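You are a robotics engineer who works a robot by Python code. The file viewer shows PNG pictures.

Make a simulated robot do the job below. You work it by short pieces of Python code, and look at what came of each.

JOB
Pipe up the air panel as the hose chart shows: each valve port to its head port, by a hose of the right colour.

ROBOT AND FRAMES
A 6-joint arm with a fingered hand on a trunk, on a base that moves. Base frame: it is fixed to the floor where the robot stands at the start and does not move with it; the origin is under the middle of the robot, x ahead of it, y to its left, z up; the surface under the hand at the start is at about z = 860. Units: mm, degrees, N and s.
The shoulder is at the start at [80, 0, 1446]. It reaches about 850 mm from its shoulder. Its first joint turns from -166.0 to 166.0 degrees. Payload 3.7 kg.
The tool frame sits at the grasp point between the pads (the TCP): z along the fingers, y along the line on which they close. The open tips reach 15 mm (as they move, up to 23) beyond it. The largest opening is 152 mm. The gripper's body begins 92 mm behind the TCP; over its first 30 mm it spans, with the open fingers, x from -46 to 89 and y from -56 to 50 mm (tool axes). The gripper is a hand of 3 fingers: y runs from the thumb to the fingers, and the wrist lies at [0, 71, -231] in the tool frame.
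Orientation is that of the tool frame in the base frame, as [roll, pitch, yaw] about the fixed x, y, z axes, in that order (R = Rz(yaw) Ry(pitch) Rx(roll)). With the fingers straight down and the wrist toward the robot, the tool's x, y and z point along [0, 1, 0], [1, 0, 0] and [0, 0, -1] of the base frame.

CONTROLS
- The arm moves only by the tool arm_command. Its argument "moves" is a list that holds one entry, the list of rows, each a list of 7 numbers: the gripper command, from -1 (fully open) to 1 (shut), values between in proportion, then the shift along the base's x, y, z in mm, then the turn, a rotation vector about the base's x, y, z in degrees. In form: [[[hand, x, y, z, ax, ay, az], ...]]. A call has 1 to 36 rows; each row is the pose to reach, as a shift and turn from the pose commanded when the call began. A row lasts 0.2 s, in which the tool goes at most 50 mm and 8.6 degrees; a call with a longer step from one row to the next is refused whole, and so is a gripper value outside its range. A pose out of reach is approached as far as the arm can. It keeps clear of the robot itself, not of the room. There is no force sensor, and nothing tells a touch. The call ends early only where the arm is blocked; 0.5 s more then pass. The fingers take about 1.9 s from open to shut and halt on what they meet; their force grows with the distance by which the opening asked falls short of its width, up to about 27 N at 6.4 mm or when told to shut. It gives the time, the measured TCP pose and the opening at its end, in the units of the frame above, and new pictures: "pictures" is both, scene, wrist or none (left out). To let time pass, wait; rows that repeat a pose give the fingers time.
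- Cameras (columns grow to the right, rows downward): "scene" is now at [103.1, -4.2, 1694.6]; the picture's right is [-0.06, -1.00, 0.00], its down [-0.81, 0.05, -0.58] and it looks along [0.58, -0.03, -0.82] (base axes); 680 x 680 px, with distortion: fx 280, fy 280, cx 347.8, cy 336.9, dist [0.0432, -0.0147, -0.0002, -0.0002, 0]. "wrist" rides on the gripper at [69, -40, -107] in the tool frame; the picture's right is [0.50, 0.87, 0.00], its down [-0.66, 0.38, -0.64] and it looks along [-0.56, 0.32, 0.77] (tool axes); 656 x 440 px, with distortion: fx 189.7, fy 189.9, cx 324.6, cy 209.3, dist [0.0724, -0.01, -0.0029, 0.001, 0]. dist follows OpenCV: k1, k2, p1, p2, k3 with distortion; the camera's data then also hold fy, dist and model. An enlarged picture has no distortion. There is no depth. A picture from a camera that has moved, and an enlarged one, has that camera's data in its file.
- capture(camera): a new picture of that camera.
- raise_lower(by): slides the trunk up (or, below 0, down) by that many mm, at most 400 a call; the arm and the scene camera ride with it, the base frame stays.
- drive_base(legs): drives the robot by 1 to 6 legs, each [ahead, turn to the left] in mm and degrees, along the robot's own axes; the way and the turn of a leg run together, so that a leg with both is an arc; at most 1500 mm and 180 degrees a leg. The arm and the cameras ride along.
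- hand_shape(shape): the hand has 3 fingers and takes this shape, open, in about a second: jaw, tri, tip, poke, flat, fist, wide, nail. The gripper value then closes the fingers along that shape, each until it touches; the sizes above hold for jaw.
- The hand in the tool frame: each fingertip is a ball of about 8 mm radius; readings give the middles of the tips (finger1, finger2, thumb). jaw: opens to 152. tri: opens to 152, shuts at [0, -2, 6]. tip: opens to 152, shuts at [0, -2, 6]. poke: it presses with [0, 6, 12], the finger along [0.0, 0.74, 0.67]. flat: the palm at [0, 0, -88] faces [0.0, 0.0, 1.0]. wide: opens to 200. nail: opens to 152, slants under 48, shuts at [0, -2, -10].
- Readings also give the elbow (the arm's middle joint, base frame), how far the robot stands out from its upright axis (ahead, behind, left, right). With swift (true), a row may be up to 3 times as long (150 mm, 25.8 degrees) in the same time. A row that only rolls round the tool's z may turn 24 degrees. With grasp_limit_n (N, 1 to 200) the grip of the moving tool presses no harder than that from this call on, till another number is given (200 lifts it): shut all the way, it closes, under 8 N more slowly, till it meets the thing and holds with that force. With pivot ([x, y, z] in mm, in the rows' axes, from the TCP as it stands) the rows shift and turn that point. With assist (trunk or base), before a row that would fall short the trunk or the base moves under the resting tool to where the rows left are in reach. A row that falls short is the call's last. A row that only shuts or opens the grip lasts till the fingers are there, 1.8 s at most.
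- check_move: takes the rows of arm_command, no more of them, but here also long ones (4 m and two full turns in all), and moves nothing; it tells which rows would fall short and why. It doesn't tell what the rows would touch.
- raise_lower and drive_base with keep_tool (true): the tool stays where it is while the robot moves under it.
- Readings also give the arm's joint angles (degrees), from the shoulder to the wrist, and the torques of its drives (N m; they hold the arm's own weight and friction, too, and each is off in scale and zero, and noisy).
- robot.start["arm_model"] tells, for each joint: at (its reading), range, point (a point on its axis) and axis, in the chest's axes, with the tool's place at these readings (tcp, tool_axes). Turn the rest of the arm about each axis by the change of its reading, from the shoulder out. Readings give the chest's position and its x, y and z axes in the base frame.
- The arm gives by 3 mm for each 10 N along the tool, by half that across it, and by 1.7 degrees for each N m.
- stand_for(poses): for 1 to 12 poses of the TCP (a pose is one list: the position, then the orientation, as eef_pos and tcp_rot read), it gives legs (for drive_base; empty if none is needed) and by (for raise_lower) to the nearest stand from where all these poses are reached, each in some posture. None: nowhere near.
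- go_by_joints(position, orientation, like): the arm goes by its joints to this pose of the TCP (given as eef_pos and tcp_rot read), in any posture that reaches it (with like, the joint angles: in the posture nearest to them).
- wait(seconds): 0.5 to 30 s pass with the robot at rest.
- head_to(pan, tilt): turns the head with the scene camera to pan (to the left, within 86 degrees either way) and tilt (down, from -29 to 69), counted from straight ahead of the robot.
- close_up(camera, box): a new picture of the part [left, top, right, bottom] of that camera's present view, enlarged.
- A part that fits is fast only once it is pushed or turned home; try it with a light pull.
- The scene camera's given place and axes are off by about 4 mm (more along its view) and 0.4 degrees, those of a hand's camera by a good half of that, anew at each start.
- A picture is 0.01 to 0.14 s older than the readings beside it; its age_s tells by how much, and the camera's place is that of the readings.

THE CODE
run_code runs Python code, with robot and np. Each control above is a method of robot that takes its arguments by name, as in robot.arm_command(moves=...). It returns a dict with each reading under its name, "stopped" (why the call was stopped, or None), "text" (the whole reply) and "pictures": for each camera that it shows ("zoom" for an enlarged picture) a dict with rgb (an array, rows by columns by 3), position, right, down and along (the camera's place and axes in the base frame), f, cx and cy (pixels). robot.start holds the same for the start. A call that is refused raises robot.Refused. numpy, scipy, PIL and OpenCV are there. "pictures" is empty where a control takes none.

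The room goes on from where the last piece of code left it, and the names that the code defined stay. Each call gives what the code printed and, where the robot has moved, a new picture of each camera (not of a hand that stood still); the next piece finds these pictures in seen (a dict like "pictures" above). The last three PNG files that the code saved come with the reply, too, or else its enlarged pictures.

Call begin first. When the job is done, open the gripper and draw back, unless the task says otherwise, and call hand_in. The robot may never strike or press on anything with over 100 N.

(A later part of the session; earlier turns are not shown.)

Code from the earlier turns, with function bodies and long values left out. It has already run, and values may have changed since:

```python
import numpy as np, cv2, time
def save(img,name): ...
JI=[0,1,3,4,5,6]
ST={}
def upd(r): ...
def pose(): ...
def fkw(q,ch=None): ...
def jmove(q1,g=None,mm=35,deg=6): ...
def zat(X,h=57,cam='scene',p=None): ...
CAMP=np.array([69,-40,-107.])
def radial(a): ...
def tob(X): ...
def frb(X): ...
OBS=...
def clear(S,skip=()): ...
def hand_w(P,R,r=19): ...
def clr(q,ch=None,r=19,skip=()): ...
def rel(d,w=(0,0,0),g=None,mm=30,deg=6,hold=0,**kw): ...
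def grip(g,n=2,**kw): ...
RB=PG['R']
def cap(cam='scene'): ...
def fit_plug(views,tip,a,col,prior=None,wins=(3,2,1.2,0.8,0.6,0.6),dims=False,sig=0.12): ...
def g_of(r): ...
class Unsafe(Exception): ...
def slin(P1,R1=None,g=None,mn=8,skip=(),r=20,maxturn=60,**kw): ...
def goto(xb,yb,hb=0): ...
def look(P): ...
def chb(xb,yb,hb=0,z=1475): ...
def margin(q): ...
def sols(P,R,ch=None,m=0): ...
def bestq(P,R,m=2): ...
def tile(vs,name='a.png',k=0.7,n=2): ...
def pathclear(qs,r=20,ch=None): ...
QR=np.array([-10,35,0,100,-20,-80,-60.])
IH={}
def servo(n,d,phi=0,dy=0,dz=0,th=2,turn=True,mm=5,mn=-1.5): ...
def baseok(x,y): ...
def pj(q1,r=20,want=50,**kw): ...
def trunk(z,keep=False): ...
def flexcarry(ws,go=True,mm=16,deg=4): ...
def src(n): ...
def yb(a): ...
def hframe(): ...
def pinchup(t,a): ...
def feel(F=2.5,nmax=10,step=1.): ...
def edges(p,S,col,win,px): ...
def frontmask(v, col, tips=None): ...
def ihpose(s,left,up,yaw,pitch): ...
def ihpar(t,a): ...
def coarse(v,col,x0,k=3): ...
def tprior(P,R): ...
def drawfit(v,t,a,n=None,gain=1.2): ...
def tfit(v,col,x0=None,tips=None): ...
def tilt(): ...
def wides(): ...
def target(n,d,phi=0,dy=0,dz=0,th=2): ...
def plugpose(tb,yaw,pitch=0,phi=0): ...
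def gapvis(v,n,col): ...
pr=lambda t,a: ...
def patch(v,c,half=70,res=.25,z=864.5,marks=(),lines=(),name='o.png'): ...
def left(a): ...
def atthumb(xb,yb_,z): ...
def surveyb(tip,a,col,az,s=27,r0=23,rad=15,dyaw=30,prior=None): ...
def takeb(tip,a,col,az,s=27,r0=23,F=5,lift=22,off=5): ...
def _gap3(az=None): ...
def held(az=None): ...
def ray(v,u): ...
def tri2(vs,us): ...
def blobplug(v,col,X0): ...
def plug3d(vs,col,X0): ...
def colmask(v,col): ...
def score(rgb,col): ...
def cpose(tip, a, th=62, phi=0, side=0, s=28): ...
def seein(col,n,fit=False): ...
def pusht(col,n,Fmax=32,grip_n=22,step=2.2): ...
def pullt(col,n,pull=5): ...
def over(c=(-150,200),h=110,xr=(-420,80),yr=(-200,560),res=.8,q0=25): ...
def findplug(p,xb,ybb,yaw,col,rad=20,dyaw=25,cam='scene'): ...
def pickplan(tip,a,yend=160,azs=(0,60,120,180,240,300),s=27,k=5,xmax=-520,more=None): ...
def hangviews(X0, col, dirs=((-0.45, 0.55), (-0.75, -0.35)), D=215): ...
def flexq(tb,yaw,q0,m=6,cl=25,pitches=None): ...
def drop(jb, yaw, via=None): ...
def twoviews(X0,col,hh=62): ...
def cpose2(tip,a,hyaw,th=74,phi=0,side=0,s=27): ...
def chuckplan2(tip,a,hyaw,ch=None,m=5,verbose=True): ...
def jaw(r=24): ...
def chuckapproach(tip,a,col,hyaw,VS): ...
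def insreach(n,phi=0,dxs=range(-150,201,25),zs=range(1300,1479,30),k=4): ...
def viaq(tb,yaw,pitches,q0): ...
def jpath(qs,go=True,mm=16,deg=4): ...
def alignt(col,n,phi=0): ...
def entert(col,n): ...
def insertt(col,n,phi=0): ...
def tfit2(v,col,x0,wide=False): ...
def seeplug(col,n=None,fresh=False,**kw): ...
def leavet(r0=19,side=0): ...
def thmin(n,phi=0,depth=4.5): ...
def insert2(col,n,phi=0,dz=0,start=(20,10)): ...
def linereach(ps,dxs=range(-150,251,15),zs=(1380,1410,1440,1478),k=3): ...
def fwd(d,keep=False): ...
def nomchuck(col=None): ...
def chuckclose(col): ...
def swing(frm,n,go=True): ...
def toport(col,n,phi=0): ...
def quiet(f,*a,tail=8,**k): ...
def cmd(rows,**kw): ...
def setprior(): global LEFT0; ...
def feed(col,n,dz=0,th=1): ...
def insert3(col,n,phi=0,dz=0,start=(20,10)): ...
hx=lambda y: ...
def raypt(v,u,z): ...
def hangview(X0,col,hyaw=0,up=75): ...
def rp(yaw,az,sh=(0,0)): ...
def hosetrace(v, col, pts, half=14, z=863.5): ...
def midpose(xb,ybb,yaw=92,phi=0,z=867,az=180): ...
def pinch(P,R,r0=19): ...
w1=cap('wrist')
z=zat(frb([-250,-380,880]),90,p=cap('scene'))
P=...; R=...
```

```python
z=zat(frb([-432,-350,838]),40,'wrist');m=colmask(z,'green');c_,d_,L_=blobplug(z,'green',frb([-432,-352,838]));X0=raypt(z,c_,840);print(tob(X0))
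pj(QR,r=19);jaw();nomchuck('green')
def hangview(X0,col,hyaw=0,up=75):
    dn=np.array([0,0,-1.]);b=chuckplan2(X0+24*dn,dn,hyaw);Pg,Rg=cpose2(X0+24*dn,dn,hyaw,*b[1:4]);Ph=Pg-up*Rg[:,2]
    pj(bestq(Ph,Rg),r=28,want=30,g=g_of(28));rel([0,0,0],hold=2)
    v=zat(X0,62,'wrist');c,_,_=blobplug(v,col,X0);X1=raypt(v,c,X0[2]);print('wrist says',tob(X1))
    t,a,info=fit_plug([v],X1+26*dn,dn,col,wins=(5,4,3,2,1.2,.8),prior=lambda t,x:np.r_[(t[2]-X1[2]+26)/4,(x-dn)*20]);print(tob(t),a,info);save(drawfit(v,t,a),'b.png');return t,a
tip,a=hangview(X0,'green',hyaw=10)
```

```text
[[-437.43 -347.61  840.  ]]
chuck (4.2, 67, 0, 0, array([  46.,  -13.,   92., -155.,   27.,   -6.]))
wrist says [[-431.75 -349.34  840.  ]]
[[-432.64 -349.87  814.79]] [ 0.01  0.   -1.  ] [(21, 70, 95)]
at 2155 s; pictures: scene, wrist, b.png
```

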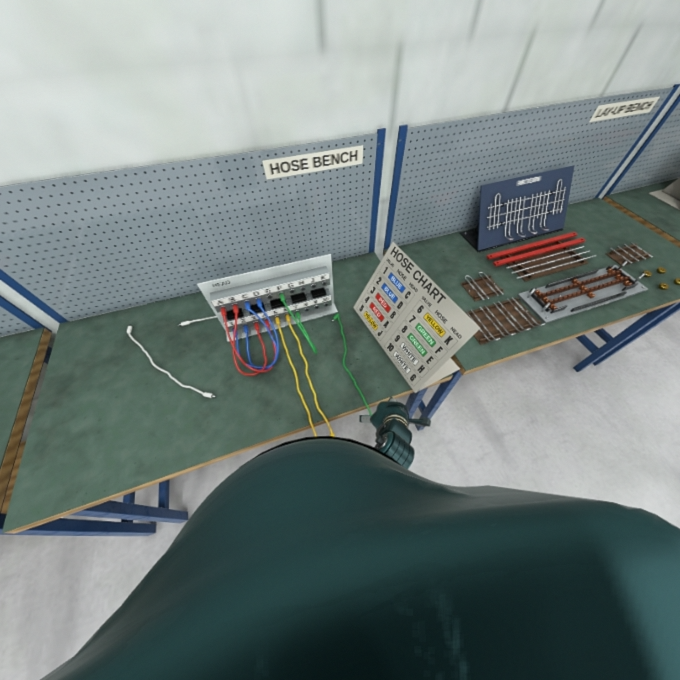

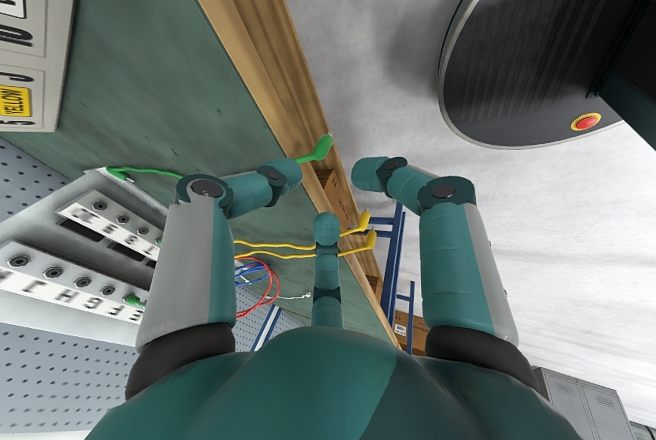

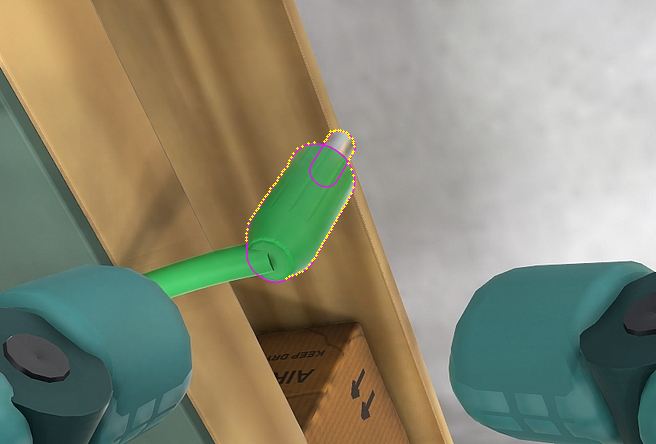

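```python
OBS['table']=([-400,-3000,820],[300,3000,860])
nomchuck('green');ins=[target('8',45,45,dz=15,th=-2),target('8',-28,45,th=-2)]
for bx in (-850,-820,-790):
  for by in (-320,-280,-240,-200):
    ch=chb(bx,by,0,1478);b=chuckplan2(tip,a,10,ch,verbose=False)
    best=None
    for dx in range(-50,151,25):
      for z in (1240,1270,1300,1330,1360):
        c2=chb(bx+dx,by,0,z);s=[sols(P,R,c2,3) for P,R in ins]
        if all(s):
            m=min(margin(q[0]) for q in s)
            if best is None or m>best[0]: best=(round(m),dx,z,s[0][0][JI].round().tolist(),clr(s[0][0],c2,13,skip=('table',)))
    print(bx,by,baseok(bx,by),b,best)
```

```text
-850 -320 True (0.0, 74, 0, 0, array([  -3.,  -10.,   91.,  -42.,  -47., -101.])) (40, 150, 1300, [6.0, 3.0, 91.0, 93.0, -49.0, 17.0], (np.float64(63.1), 'vports'))
-850 -280 True (0.0, 74, 0, 0, array([   7.,  -10.,   90.,  -36.,  -41., -112.])) (45, 150, 1240, [13.0, 5.0, 102.0, 84.0, -56.0, 33.0], (np.float64(63.1), 'vports'))
-850 -240 True (0.0, 74, 0, 0, array([  16.,   -8.,   89.,  -27.,  -36., -126.])) (47, 150, 1240, [20.0, 7.0, 100.0, 87.0, -62.0, 32.0], (np.float64(63.1), 'vports'))
-850 -200 True (0.0, 74, 0, 0, array([  25.,   -6.,   87.,  -16.,  -33., -140.])) (45, 150, 1240, [26.0, 9.0, 97.0, 89.0, -68.0, 31.0], (np.float64(63.1), 'vports'))
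-820 -320 True (0.0, 74, 0, 0, array([  -4.,  -15.,   95.,  -43.,  -47., -100.])) (40, 150, 1330, [7.0, -1.0, 90.0, 98.0, -50.0, 10.0], (np.float64(63.1), 'vports'))
-820 -280 True (0.0, 74, 0, 0, array([   8.,  -15.,   95.,  -36.,  -39., -113.])) (45, 150, 1300, [14.0, -1.0, 96.0, 93.0, -57.0, 19.0], (np.float64(63.1), 'vports'))
-820 -240 True (0.0, 74, 0, 0, array([  19.,  -13.,   93.,  -25.,  -34., -129.])) (47, 150, 1270, [22.0, 1.0, 100.0, 90.0, -64.0, 26.0], (np.float64(63.1), 'vports'))
-820 -200 True (0.0, 74, 0, 0, array([  28.,  -11.,   91.,  -12.,  -32., -146.])) (46, 125, 1240, [26.0, 8.0, 98.0, 89.0, -68.0, 31.0], (np.float64(63.1), 'vports'))
-790 -320 True (0.0, 74, 0, 0, array([ -4., -20.,  98., -44., -46., -98.])) (42, 150, 1330, [7.0, -6.0, 95.0, 97.0, -50.0, 10.0], (np.float64(63.1), 'vports'))
-790 -280 True (0.0, 74, 0, 0, array([   9.,  -19.,   98.,  -35.,  -38., -114.])) (46, 150, 1300, [16.0, -6.0, 101.0, 92.0, -58.0, 19.0], (np.float64(63.1), 'vports'))
-790 -240 True (0.0, 74, 0, 0, array([  22.,  -18.,   97.,  -22.,  -32., -133.])) (48, 150, 1300, [24.0, -3.0, 99.0, 93.0, -66.0, 19.0], (np.float64(63.1), 'vports'))
-790 -200 True (0.0, 74, 0, 0, array([  33.,  -15.,   95.,   -6.,  -30., -153.])) (46, 100, 1240, [27.0, 8.0, 99.0, 89.0, -69.0, 31.0], (np.float64(63.1), 'vports'))
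at 2155 s; pictures: none, as the robot has not moved
```

```python
pj(QR,r=28);goto(-828,-250,0)
tip,a=hangview(frb([-433,-350,840]),'green',hyaw=10)
t,a_=chuckapproach(tip,np.array([0,0,-1.]),'green',10,None);print(ST['joint angles'])
```

```text
base [-828.18 -252.04    0.16]
chuck (0.0, 74, 0, 0, array([  16.,  -12.,   94.,  -28.,  -37., -125.]))
wrist says [[-432.45 -349.8   840.  ]]
[[-432.07 -349.51  812.21]] [ 0. -0. -1.] [(9, 64, 91)]
chuck (0.0, 74, 0, 0, array([  15.,  -12.,   93.,  -28.,  -37., -124.]))
hover fit [-0.7  0.2  1.4] [(14, 69, 94)]
in fingers s 27.4 left -0.7 up 7.9 yaw -0.1 pitch 1.9 [(16, 63, 97)] off [-0.4  0.6 -1.5]
[15.8, -12.3, 0.0, 93.6, -27.4, -36.9, -124.7]
at 2180 s; pictures: scene, wrist, b.png, a.png
```

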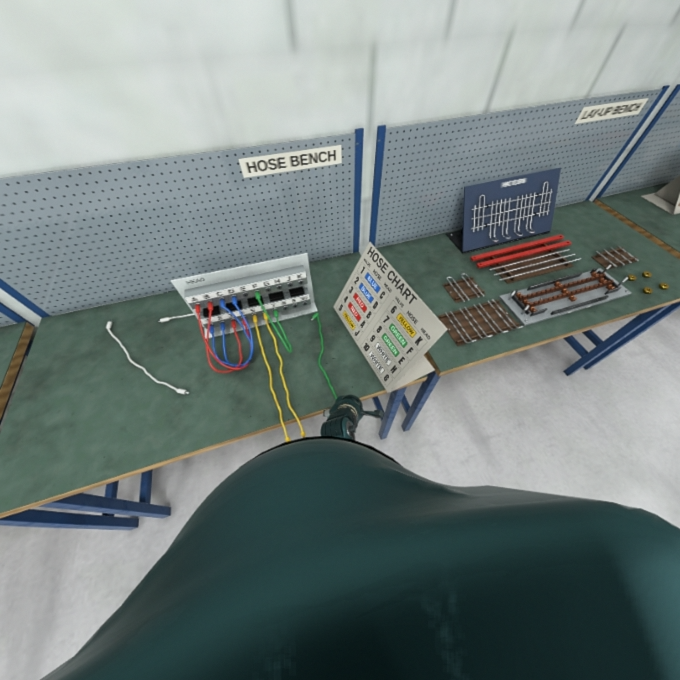

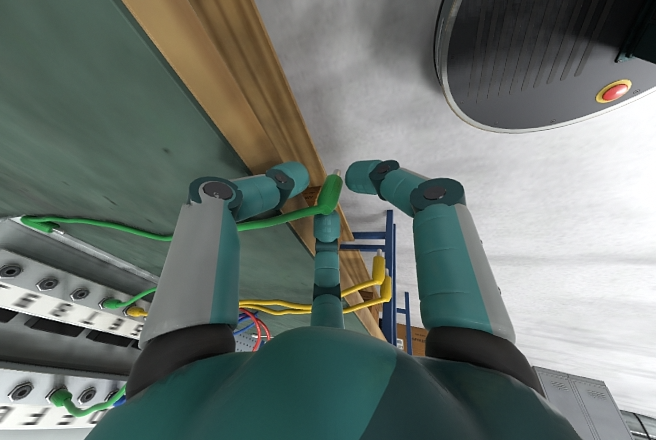

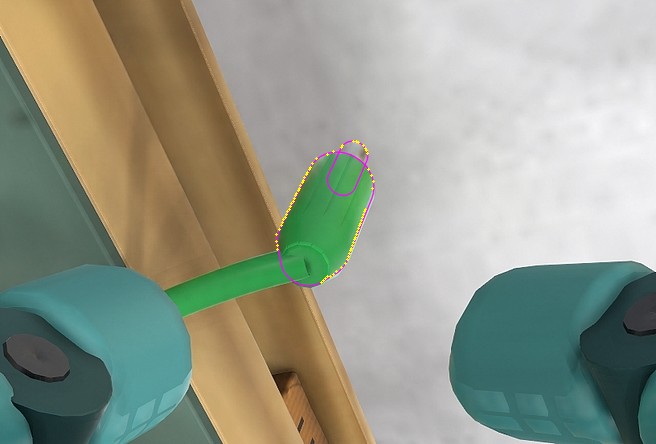

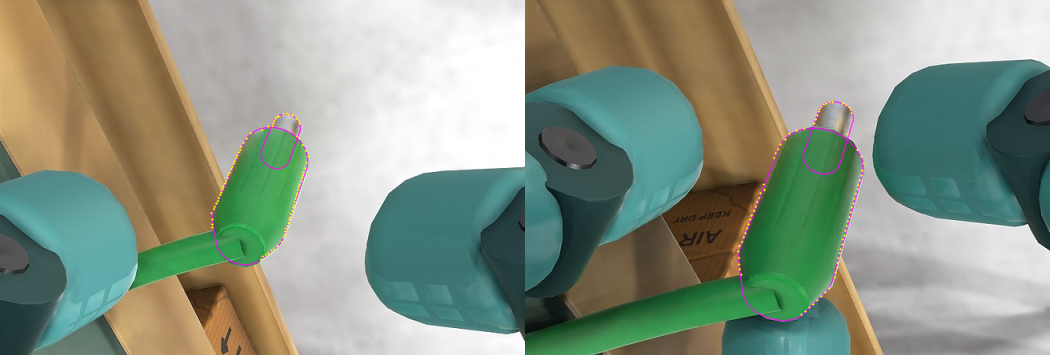

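```python
chuckclose('green')
def swingfree(y0,yn,go=True):
    q0=np.array(ST['joint angles'],float);qs=[q0]
    for tb,yw,pt in (([-415,y0+5,945],125,(-75,-85,-68)),([-390,y0+15,1030],115,(-50,-60,-40)),([-335,y0+25,1140],85,(-25,-35,-15,-45)),([-265,y0+25,1250],45,(0,-15,15)),([-190,yn,1345],8,(0,15,-15))):
        q0,p_,f_=viaq(tb,yw,pt,q0);qs.append(q0);print(q0.round(),p_,f_)
    c=pathclear(qs,14);print('clear',c.min())
    if go:
        if c.min()<min(10,c[0]-1): raise Unsafe('path')
        for q in qs[1:]:
            jmove(q,mm=16,deg=4)
            if not held(): raise Unsafe('lost grip')
        rel([0,0,0],hold=3)
swingfree(-350,-310,go=False)
```

```text
[[10.9, 6.5, 5.0], [-10.9, 5.7, 5.1], [0.0, -11.3, 4.9]] 11.3
ih s 24.5 left -0.7 up 6.9 yaw -2.1 pitch -2.3(14, 20)
[  14.   14.    0.   96.  -27. -106. -120.] -68 -30
[  24.   19.    0.  107.    2. -108. -148.] -60 -75
Traceback (most recent call last):
  File "code295", line 13, in <module>
    swingfree(-350,-310,go=False)
    ~~~~~~~~~^^^^^^^^^^^^^^^^^^^^
  File "code295", line 5, in swingfree
    q0,p_,f_=viaq(tb,yw,pt,q0);qs.append(q0);print(q0.round(),p_,f_)
             ~~~~^^^^^^^^^^^^^
Unsafe: no flex pose [-335, -325, 1140] 85
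at 2185 s; pictures: scene, wrist, b.png
```

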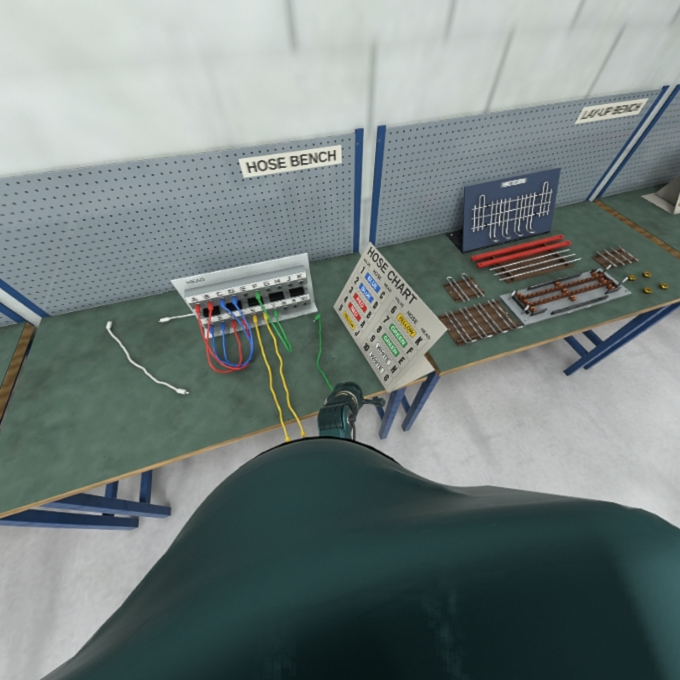

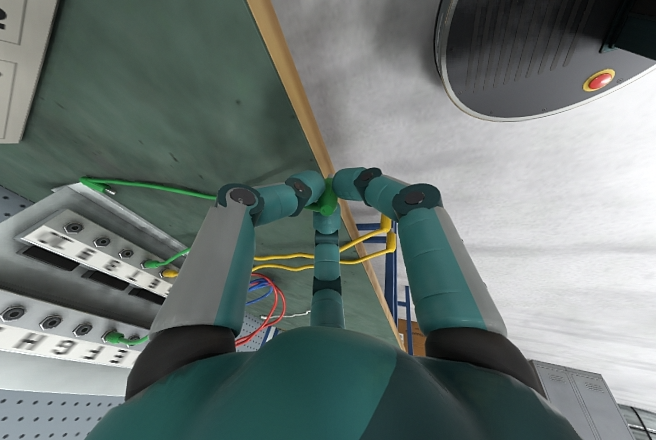

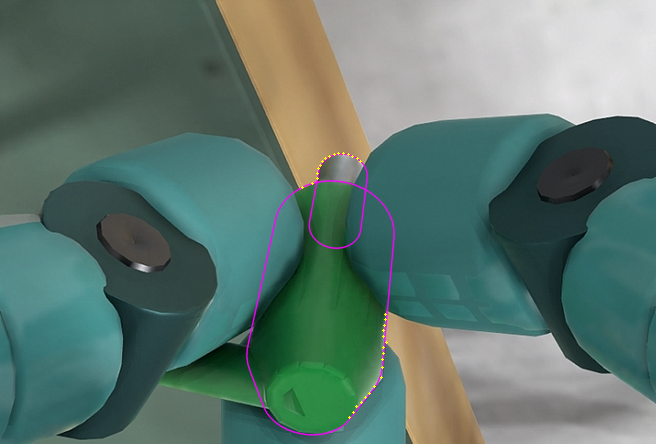

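```python
def track(qs,n=5):
    for a_,b_ in zip(qs,qs[1:]):
        for t in np.linspace(0,1,n+1)[1:]:
            q=a_+(b_-a_)*t;P,R,_=fkw(q);aa=R@IH['a'];print(tob(P+R@IH['t'])[0].round(),'yaw %.0f pitch %.0f'%(yb(aa),np.degrees(np.arcsin(aa[2]))),'exit',(RB.T@(R@radial(210))).round(1),clr(q,r=14))
q0=np.array(ST['joint angles'],float);print(q0)
q1=viaq([-415,-345,945],125,(-75,-85,-68),q0)[0]
q3=flexq([-190,-310,1345],8,np.array([0,20,0,110,60,-60,0.]),pitches=(0,15,-15))[0]
q2=flexq([-290,-320,1120],55,(q1+q3)/2,pitches=(-15,0,-30),cl=35)[0]
print(q1.round(),q2.round(),q3.round());track([q0,q1,q2,q3])
```

```text
[  15.3  -13.1    0.   110.2  -21.1  -51.4 -133.3]
[  14.   14.    0.   96.  -27. -106. -120.] [  42.   18.    0.   90.   47. -105.  -79.] [  28.   29.    0.  122.   65. -103.   41.]
[-418. -353.  888.] yaw 53 pitch -82 exit [1.  0.1 0.2] (np.float64(43.5), 'table')
[-417. -356.  893.] yaw 94 pitch -82 exit [ 1.  -0.1  0.1] (np.float64(46.2), 'table')
[-417. -356.  904.] yaw 115 pitch -78 exit [ 1.  -0.2 -0. ] (np.float64(55.7), 'table')
[-416. -352.  921.] yaw 123 pitch -73 exit [ 0.9 -0.3 -0.1] (np.float64(71.6), 'table')
[-415. -345.  945.] yaw 125 pitch -68 exit [ 0.9 -0.4 -0.2] (np.float64(93.8), 'table')
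[-387. -319.  949.] yaw 96 pitch -58 exit [ 0.9 -0.5 -0.2] (np.float64(92.1), 'table')
[-357. -299.  971.] yaw 80 pitch -44 exit [ 0.8 -0.5 -0.3] (np.float64(107.6), 'table')
[-328. -292. 1009.] yaw 70 pitch -30 exit [ 0.7 -0.6 -0.3] (np.float64(136.5), 'table')
[-304. -298. 1060.] yaw 62 pitch -15 exit [ 0.7 -0.6 -0.4] (np.float64(150.4), 'chart')
[-290. -320. 1120.] yaw 55 pitch -0 exit [ 0.7 -0.6 -0.5] (np.float64(131.2), 'chart')
[-242. -331. 1178.] yaw 42 pitch 4 exit [ 0.5 -0.6 -0.6] (np.float64(163.0), 'chart')
[-209. -338. 1232.] yaw 31 pitch 6 exit [ 0.3 -0.6 -0.8] (np.float64(202.7), 'chart')
[-190. -338. 1280.] yaw 21 pitch 7 exit [ 0.2 -0.4 -0.9] (np.float64(241.7), 'chart')
[-184. -329. 1318.] yaw 13 pitch 5 exit [ 0.  -0.2 -1. ] (np.float64(261.9), 'chart')
[-190. -310. 1345.] yaw 8 pitch -0 exit [-0.1 -0.  -1. ] (np.float64(276.0), 'chart')
at 2185 s; pictures: none, as the robot has not moved
```

```python
for q in (q1,q2,q3):
    jmove(q,mm=14,deg=4);print(held())
rel([0,0,0],hold=3)
look(frb([-300,-300,950]))
```

```text
True
True
True
at 2202 s; pictures: scene, wrist
```

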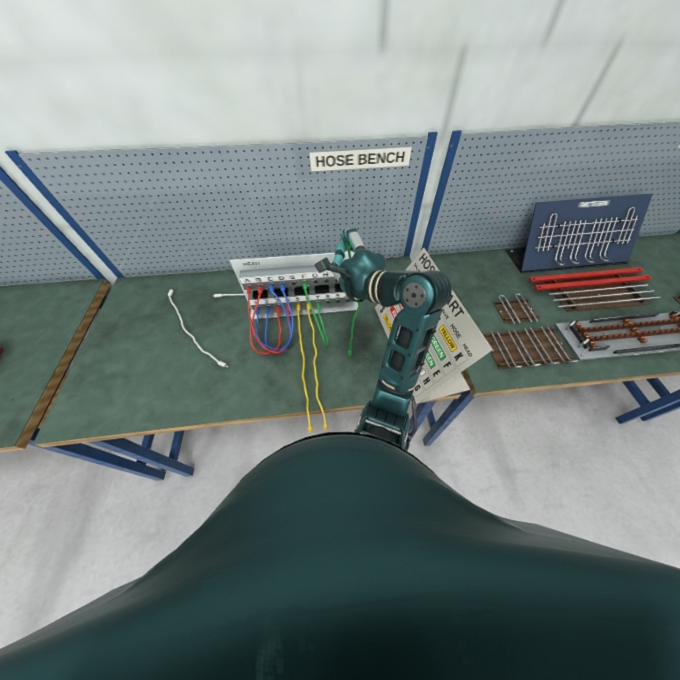

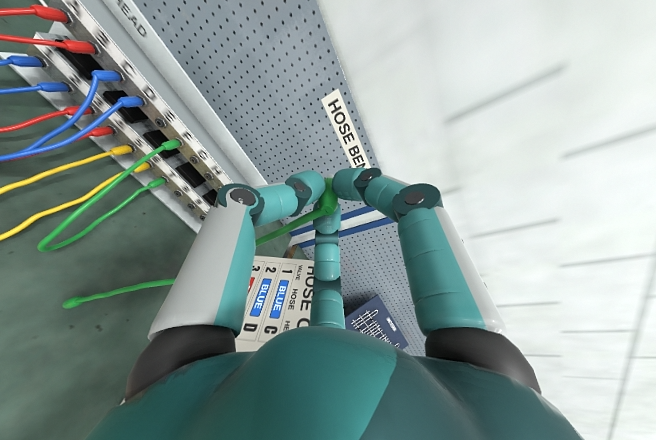

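```python
flexcarry([([-265,-290,1350],22)])
fwd(-150)
upd(robot.wait(seconds=1))
trunk(1300);print(tob(pose()[0]))
w=cap('wrist');s_=cap('scene');tile([w['rgb'],s_['rgb'][150:590]],k=1)
```

```text
via ([-265, -290, 1350], 22) pitch 15 roll 0 [  37.   19.    0.  122.   87. -102.   20.]
  clear 274.9 266.2 yaw change 14
base [-977.9 -248.7    0.1] None
[[-440.78 -299.45 1172.  ]]
at 2210 s; pictures: scene, wrist, a.png
```

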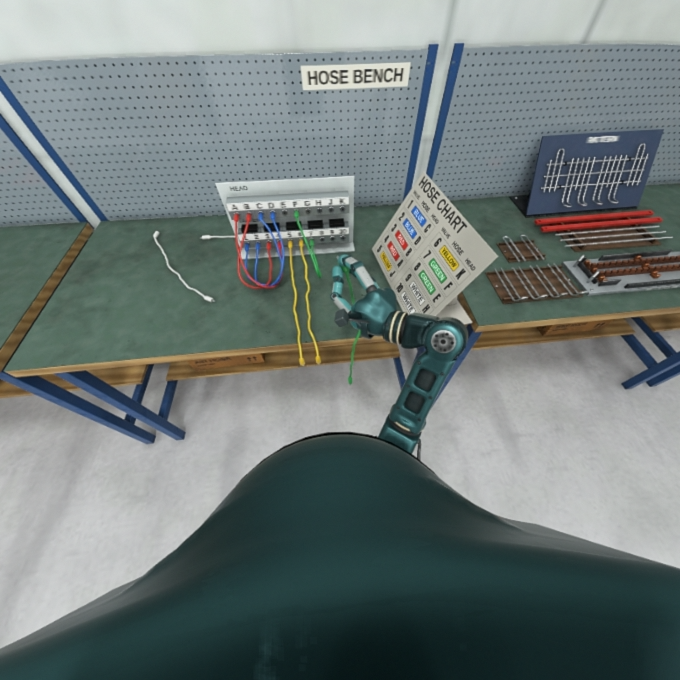

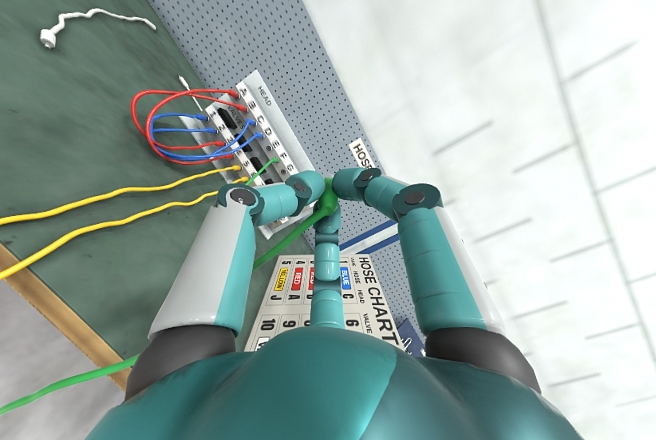

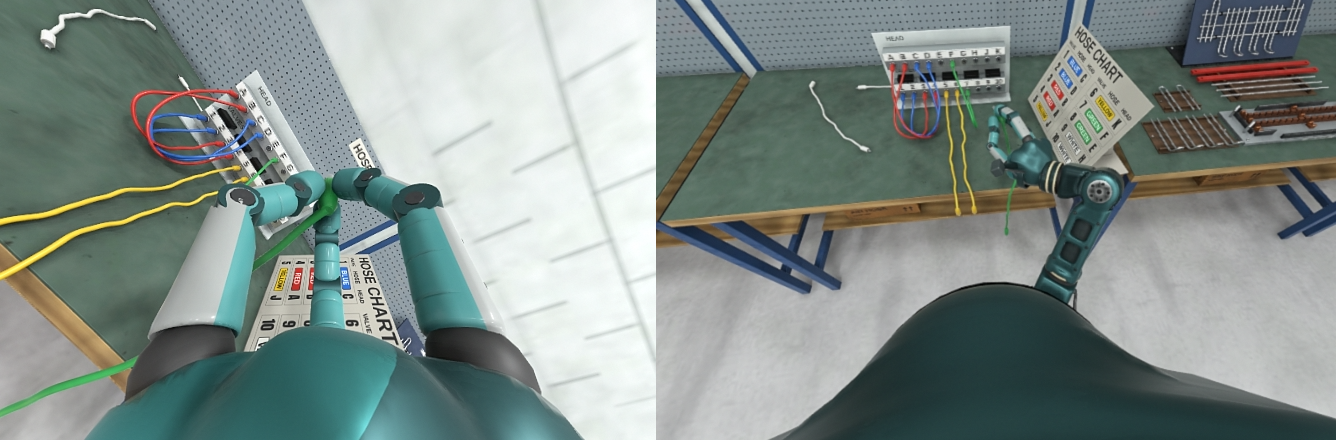

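```python
flexcarry([([-255,-305,1110],3)])
fwd(215,keep=True);print(ST['joint angles'])
ws=[target('8',130,45,dy=-45,dz=95,th=-4),target('8',75,45,dy=-45,dz=40,th=-3)]
flexcarry(ws)
o=linereach([target('8',45,45,dz=15,th=-2),target('8',-28,45,th=-2),pose()],zs=(1240,1270,1300,1330),dxs=range(-30,121,15))
```

```text
via ([-255, -305, 1110], 3) pitch 0 roll 15 [ 21.  28.   0. 100.  65. -81.  34.]
  clear 261.2 211.2 yaw change -19
base [-760.8 -252.     0.1] None
[40.6, 2.4, 0.0, 140.8, 79.2, -98.5, 44.4]
  pose [ 27.   7.   0. 103.  88. -70.  36.]
  pose [ 23.  15.   0.  80.  94. -67.  18.]
  clear 182.6 53.2 yaw change -3
(-15.5, 0, 1270, 25, [[15.0, 17.0, 78.0, 94.0, -59.0, 16.0], [13.0, 33.0, 47.0, 103.0, -59.0, -1.0], [23.0, 14.0, 88.0, 91.0, -66.0, 26.0]])
(-15.4, 15, 1300, 21, [[16.0, 15.0, 74.0, 98.0, -60.0, 10.0], [13.0, 32.0, 42.0, 106.0, -61.0, -7.0], [24.0, 12.0, 85.0, 93.0, -67.0, 20.0]])
(-15.0, 0, 1240, 32, [[15.0, 17.0, 84.0, 91.0, -59.0, 24.0], [13.0, 31.0, 57.0, 98.0, -57.0, 9.0], [23.0, 15.0, 93.0, 88.0, -66.0, 33.0]])
at 2227 s; pictures: scene, wrist
```

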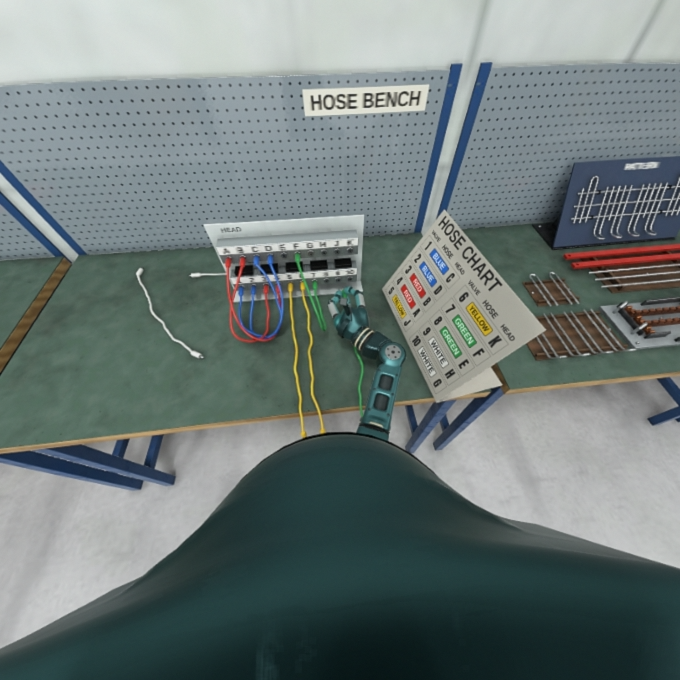

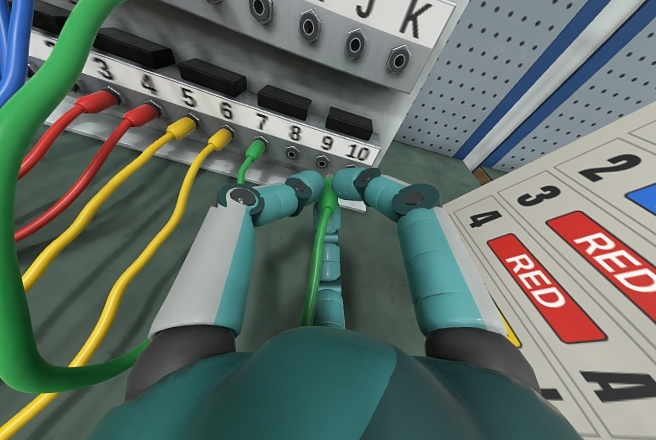

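```python
trunk(1255,keep=True)
slin(*target('8',48,45,dy=-35,dz=20,th=-2),r=13,mm=6)
slin(*target('8',45,45,dy=0,dz=16,th=-2),r=13,mm=5,hold=2)
seeplug('green','8',fresh=True);save(IH['im'],'b.png')
```

```text
ih s 25.1 left -0.9 up 6.8 yaw -1.8 pitch -5.5(15, 18) e [-45.6  -1.2  16.1] yaw 2.2 pitch -3.9 cam 8
at 2232 s; pictures: scene, wrist, b.png
```

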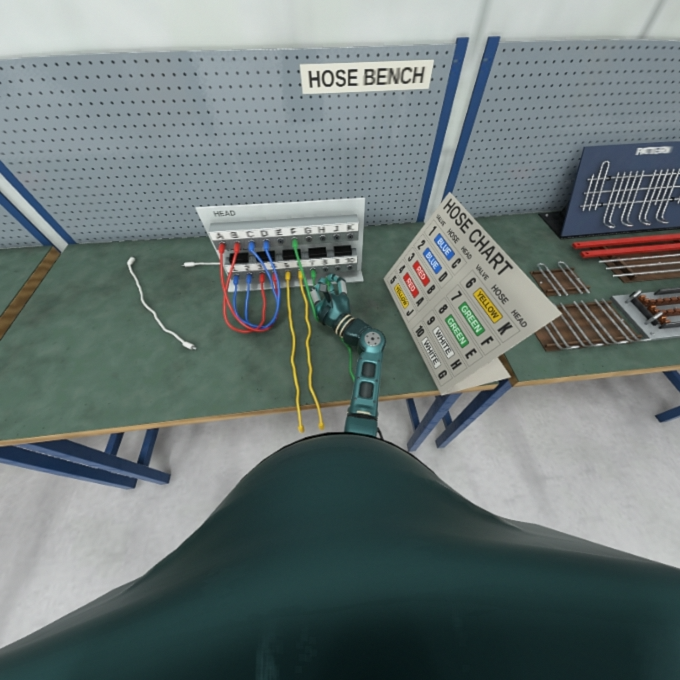

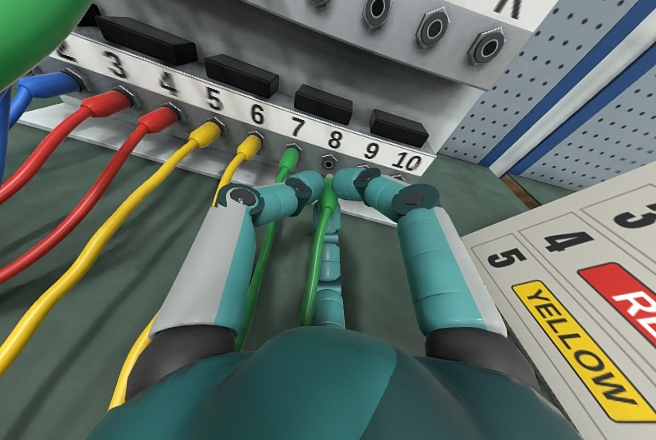

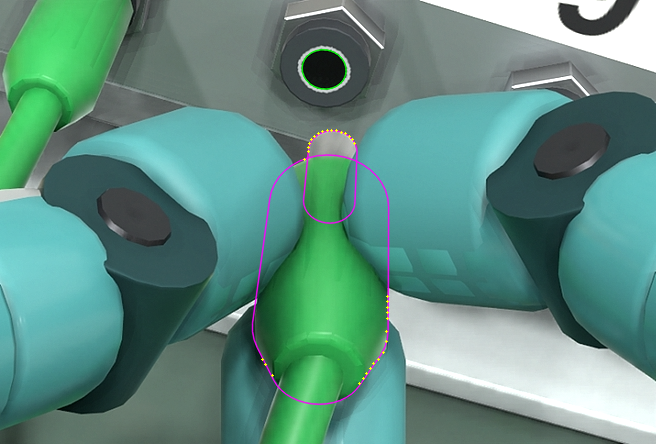

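```python
for phi in (35,40,45):
  for th in (0,-2,-3):
    P,R=target('8',-12,phi,th=th);c=clear(hand_w(P,R,13));print(phi,th,{k:round(v,1) for k,v in c.items() if v<25})
code='''
def alignt(col,n,phi=0,th=0.3):
    H=[];ims=[]
    for d,dz in ((None,0),(26,8),(15,2)):
        if d: servo(n,d,phi,dz=dz,th=th,mm=6)
        seeplug(col,n,fresh=False);H.append(ihpar(IH['t'],IH['a']));ims.append(IH['im'][40:400,150:550])
    x=np.median(H,0);print('spread',np.ptp(H,axis=0).round(1));IH['t'],IH['a']=ihpose(*x)
    servo(n,7,phi,th=th,mm=3);IH['T0']=np.array(ST['joint torques']);seein(col,n)
    servo(n,3,turn=False,mm=2);IH['T0']=np.array(ST['joint torques']);seein(col,n);ims.append(IH['im']);return ims
'''
open('lib81.py','w').write(code);exec(code)
```

```text
35 0 {'table': np.float64(10.8), 'vblock': np.float64(9.6), 'coil': np.float64(24.6), 'vports': np.float64(1.8)}
35 -2 {'table': np.float64(13.4), 'vblock': np.float64(9.2), 'coil': np.float64(23.8), 'vports': np.float64(1.5)}
35 -3 {'table': np.float64(14.6), 'vblock': np.float64(8.9), 'coil': np.float64(23.4), 'vports': np.float64(1.4)}
40 0 {'table': np.float64(9.0), 'vblock': np.float64(9.6), 'coil': np.float64(25.0), 'vports': np.float64(1.7)}
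40 -2 {'table': np.float64(11.6), 'vblock': np.float64(9.2), 'coil': np.float64(24.2), 'vports': np.float64(1.4)}
40 -3 {'table': np.float64(12.8), 'vblock': np.float64(9.0), 'coil': np.float64(23.8), 'vports': np.float64(1.3)}
45 0 {'table': np.float64(3.4), 'vblock': np.float64(9.6), 'vports': np.float64(1.6)}
45 -2 {'table': np.float64(10.1), 'vblock': np.float64(9.2), 'coil': np.float64(24.6), 'vports': np.float64(1.3)}
45 -3 {'table': np.float64(11.3), 'vblock': np.float64(9.0), 'coil': np.float64(24.2), 'vports': np.float64(1.2)}
at 2232 s; pictures: none, as the robot has not moved
```

```python
setprior()
ims=alignt('green','8',45,th=-1.5)[2:];ims+=entert('green','8')[1::2];tile(ims,k=.8,n=4)
```

```text
prior -0.6 6.7
ih s 25.1 left -0.9 up 6.8 yaw -1.8 pitch -5.5(15, 18) e [-45.6  -1.2  16.1] yaw 2.2 pitch -3.9 cam 8
ih s 25.2 left -0.9 up 6.7 yaw -1.7 pitch -5.6(12, 19) e [-25.3   0.4   8.7] yaw -0.1 pitch -1.5 cam 6
ih s 25.2 left -0.9 up 6.8 yaw -1.7 pitch -5.6(14, 19) e [-15.2  -1.1   1.6] yaw 0.0 pitch -1.5 cam 4
spread [0.1 0.  0.  0.1 0.1]
  e [-7.2  0.3  1.1] yp -0.0 -1.5 exp 18.9 gap [16.3 16.3 16.4 16.5 16.2] F [0. 0. 0.] cam 3
  e [-2.6  0.  -0.6] yp -0.1 -1.6 exp 14.3 gap [14.5 14.5 14.5 14.6 14.4] F [0. 0. 0.] cam 3
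  e [-1.1  0.3  0.3] yp -0.1 -1.6 exp 12.8 gap [11.4 11.5 11.7 11.7 11.6] F [1.1 0.1 0.1] cam 4
  e [ 0.4 -0.2  0.4] yp -0.1 -1.5 exp 11.3 gap [11.1 10.6 10.2 10.2 10. ] F [ 0.1 -0.1  0.1] cam 3
  e [ 1.7  0.2 -0.5] yp -0.0 -1.5 exp 10.0 gap [10.2  9.8  9.9  9.9  9.7] F [-1.  -0.3  0.8] cam 4
  e [ 2.6 -0.1 -0.3] yp -0.0 -1.5 exp 9.1 gap [9.5 9.  9.  9.  8.7] F [-1.5  0.5  0.8] cam 4
at 2241 s; pictures: scene, wrist, a.png
```

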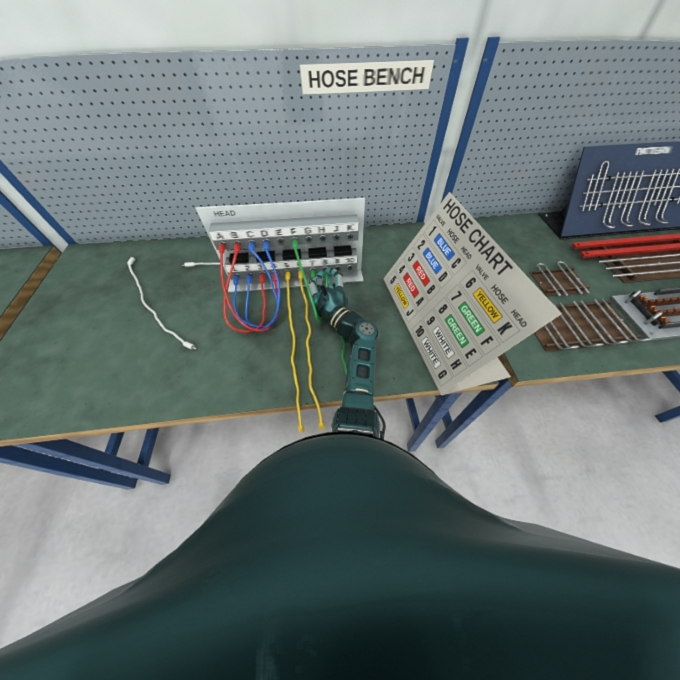

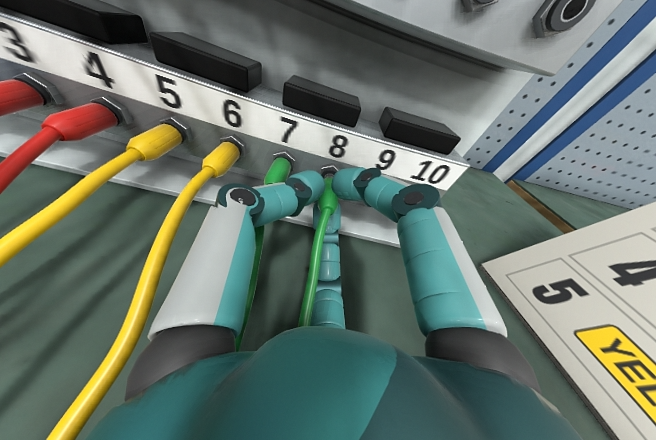

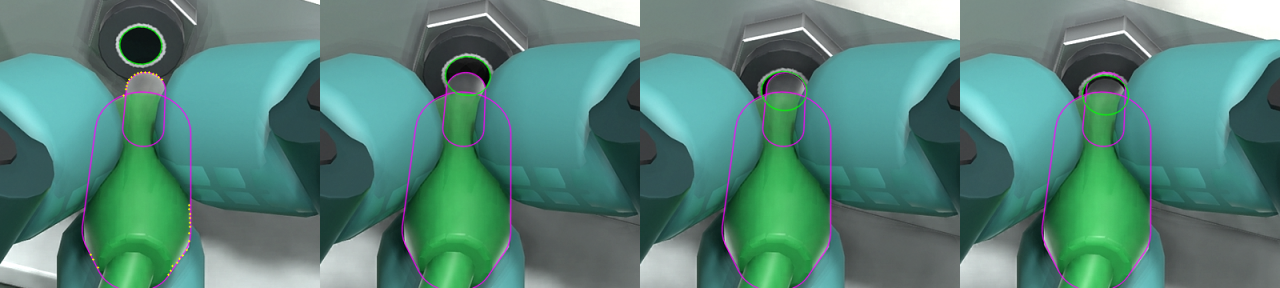

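```python
res,im2=pusht('green','8');print(res)
ims=im2[-1:]
if res=='home': ok=pullt('green','8');ims.append(IH['im'])
tile(ims,k=1,n=2)
```

```text
e [5.6 0.2 0.2] yp -0.1 -1.6 exp 6.1 gap [6.3 5.5 6.  5.9 5.7] F [-3.7 -0.5 -0.2] cam 2
  e [6.2 0.  0.2] yp -0.1 -1.5 exp 5.5 gap [5.9 5.5 5.7 5.5 4.9] F [-5.3 -0.  -0.2] cam 2
  e [ 7.1 -0.1  0.2] yp 0.1 -1.5 exp 4.6 gap [4.9 5.  4.6 4.6 4.4] F [-7.2  0.3 -0. ] cam 2
  e [8.2 0.2 0.1] yp 0.1 -1.5 exp 3.5 gap [3.8 4.2 4.  4.1] F [-10.9  -0.5   0.4] cam 2
  e [11.   0.1  0.1] yp 0.1 -1.6 exp 0.7 gap [1.1 0.9 0.9] F [-10.8  -0.4   0. ] cam 2
  e [13.3  0.3 -0.1] yp 0.2 -1.5 exp -1.6 gap [-1. -1.] F [-10.7  -0.6   0. ] cam 2
  e [13.4  0.3 -0.1] yp 0.3 -1.6 exp -1.7 gap [-1.  -1.1] F [-11.9  -0.1  -0.9] cam 2
  e [13.5  0.3 -0.1] yp 0.3 -1.5 exp -1.8 gap [-1.1 -1. ] F [-13.8   0.4   0.3] cam 2
home
  e [12.1  0.1 -0.2] yp -0.1 -1.6 exp -0.4 gap [-0.6 -0.6 -0.6] F [7.1 0.9 0.1] cam 2
SEATED 8
at 2251 s; pictures: scene, wrist, a.png
```

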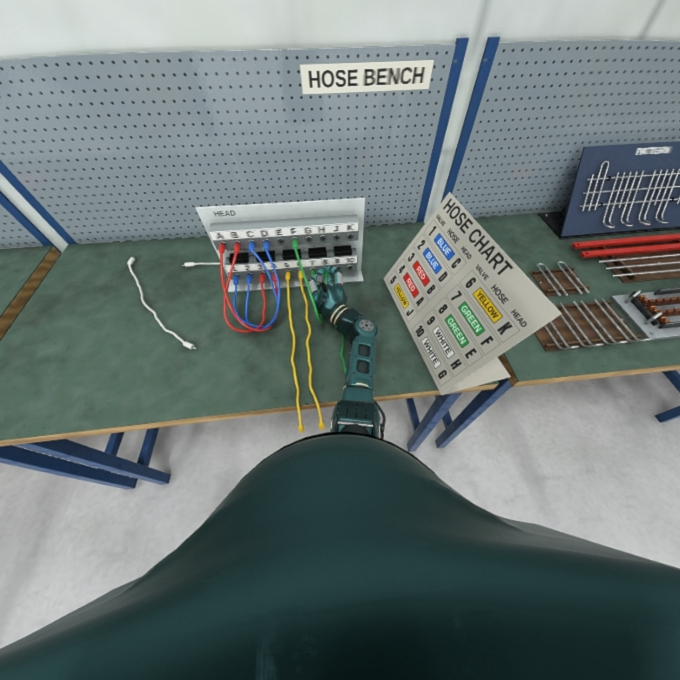

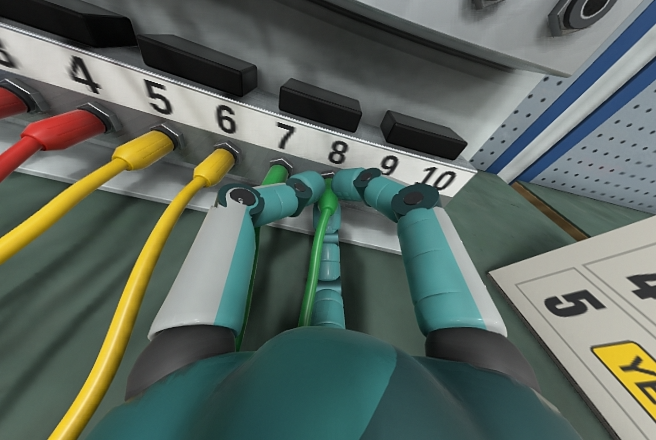

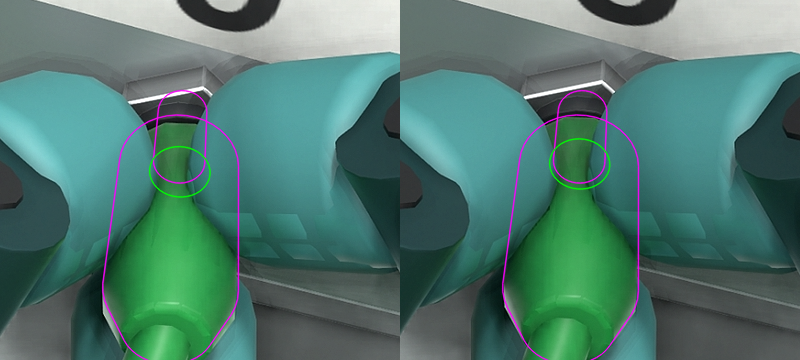

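```python
grip(g_of(19),n=4,grasp_limit_n=200);rel(RB@[-28,0,1],mm=5);rel(RB@[-10,-14,12],mm=4,hold=1);w1=cap('wrist')
rel(RB@[-8,-20,20],mm=5,hold=1);w2=cap('wrist')
tile([w1['rgb'],w2['rgb']],k=1)
```

```text
at 2259 s; pictures: scene, wrist, a.png
```

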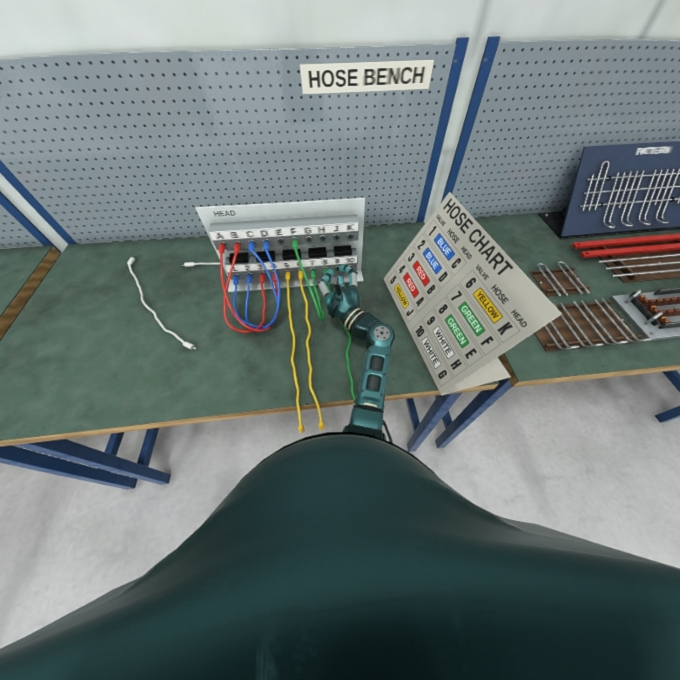

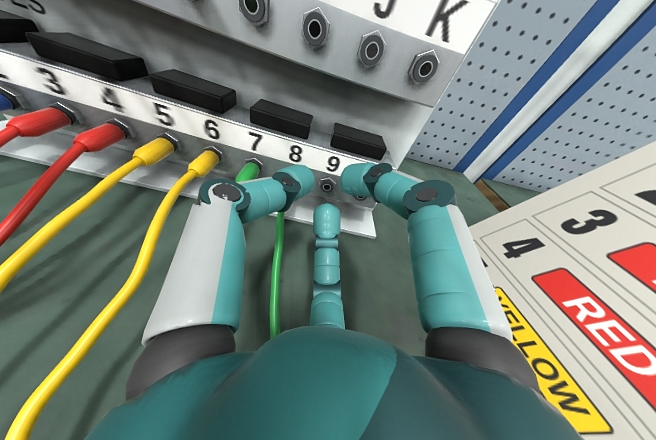

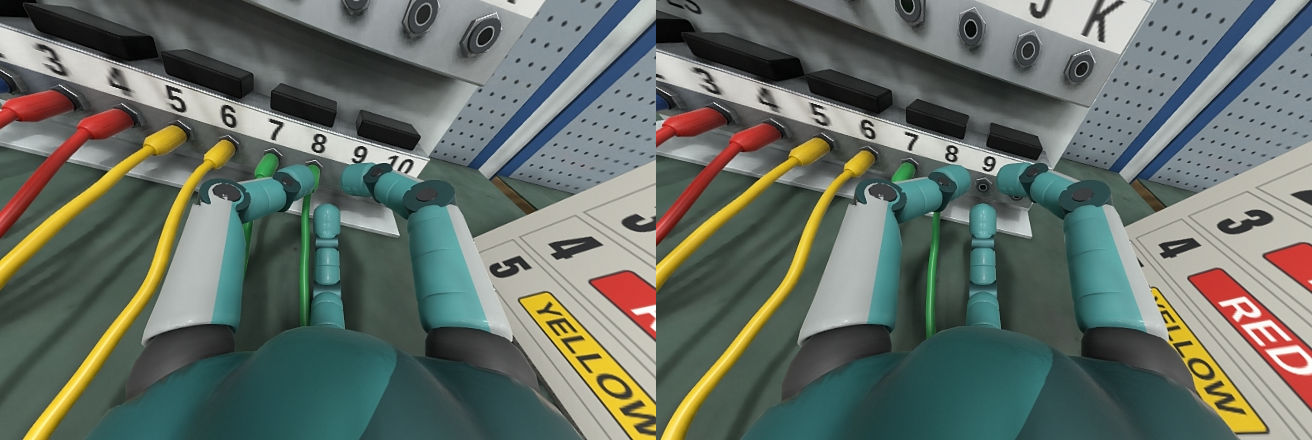

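```python
P,R=pose();slin(P+RB@[-25,-25,50],R,r=19,mm=10,mn=5);P,R=pose();slin(P+RB@[-20,0,130],R,r=19,mm=20,mn=5)
trunk(1478);q=QR.copy();q[0]=-40;pj(q,r=19);fwd(-60)
look(frb([-430,-290,830]))
z=zat(frb([-430,-280,830]),45,p=cap('scene'));save(z['rgb'],'a.png')
nomchuck('green');o=insreach('E')
```

```text
base [-820.4 -251.3    0.3] None
(-17.1, 0, 1390, 20, [-5.0, 25.0, 77.0, 42.0, -47.0, 24.0], [-4.0, 42.0, 41.0, 59.0, -36.0, 2.0])
(-16.1, 0, 1360, 27, [-5.0, 25.0, 82.0, 39.0, -52.0, 29.0], [-4.0, 40.0, 51.0, 50.0, -41.0, 13.0])
(-15.6, 25, 1420, 23, [-5.0, 20.0, 78.0, 44.0, -44.0, 21.0], [-4.0, 37.0, 45.0, 60.0, -35.0, 0.0])
(-15.1, 0, 1330, 32, [-5.0, 26.0, 87.0, 36.0, -57.0, 34.0], [-4.0, 40.0, 58.0, 45.0, -45.0, 21.0])
at 2276 s; pictures: scene, wrist, a.png
```

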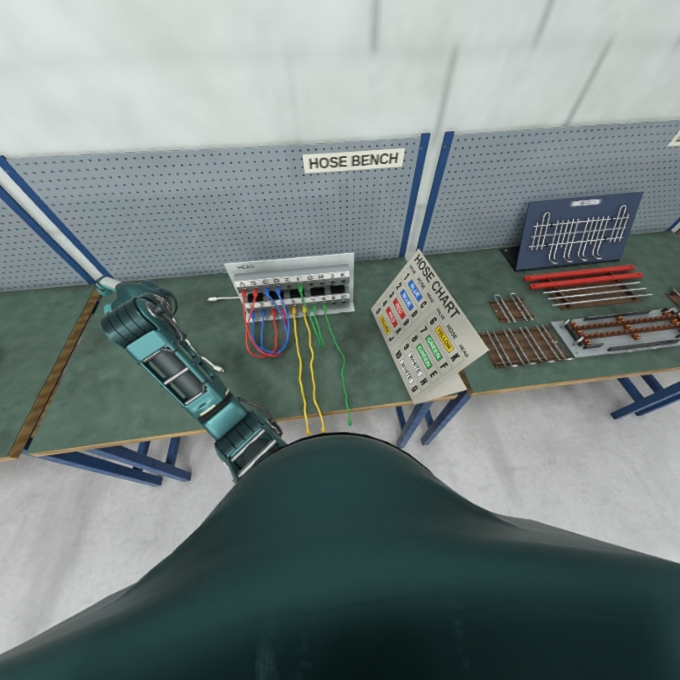

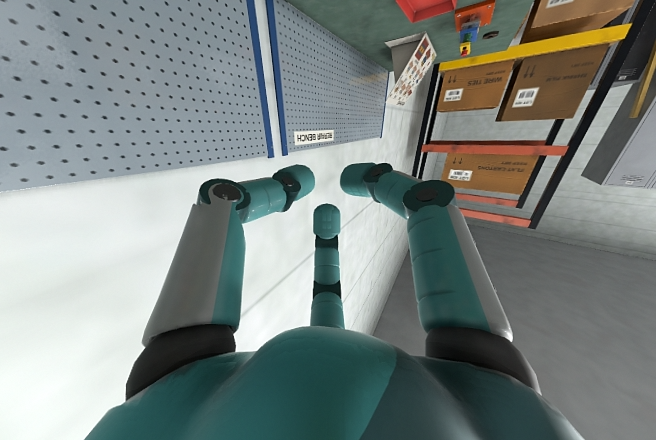

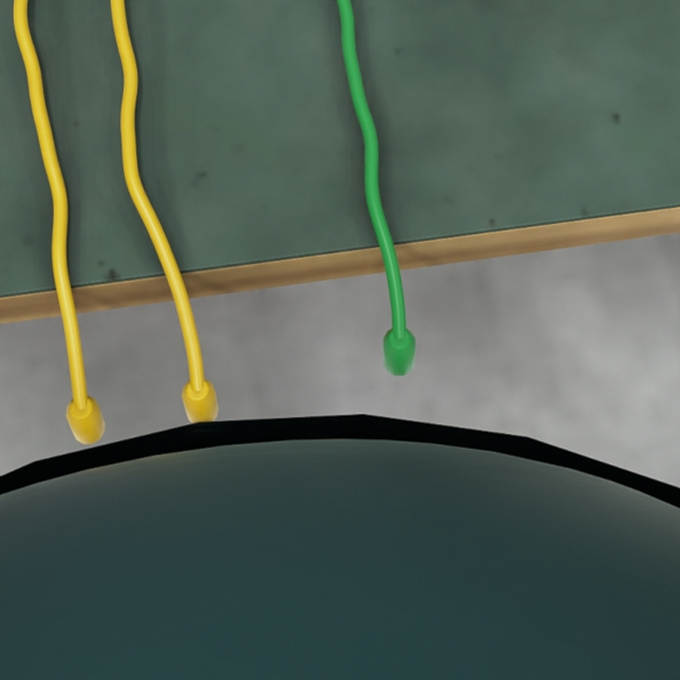

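```python
X0=raypt(z,(399,352),840);print(tob(X0))
pj(QR,r=19);jaw();nomchuck('green')
tip,a=hangview(X0,'green',hyaw=5)
t,a_=chuckapproach(tip,np.array([0,0,-1.]),'green',5,None);print(ST['joint angles'])
```

```text
[[-440.9 -303.7  840. ]]
chuck (0.0, 74, 0, 0, array([   1.,  -15.,   96.,  -43.,  -48., -100.]))
wrist says [[-437.82 -301.97  840.  ]]
[[-437.57 -301.55  812.36]] [ 0.  0. -1.] [(13, 69, 91)]
chuck (0.0, 74, 0, 0, array([  0., -14.,  95., -43., -48., -99.]))
hover fit [-1.   0.2  1.4] [(17, 66, 94)]
in fingers s 26.6 left 2.3 up 6.4 yaw -0.3 pitch 1.5 [(22, 71, 99)] off [-0.3 -2.9 -1.9]
[-0.2, -14.6, 0.0, 94.9, -43.2, -48.3, -99.2]
at 2289 s; pictures: scene, wrist, b.png, a.png
```

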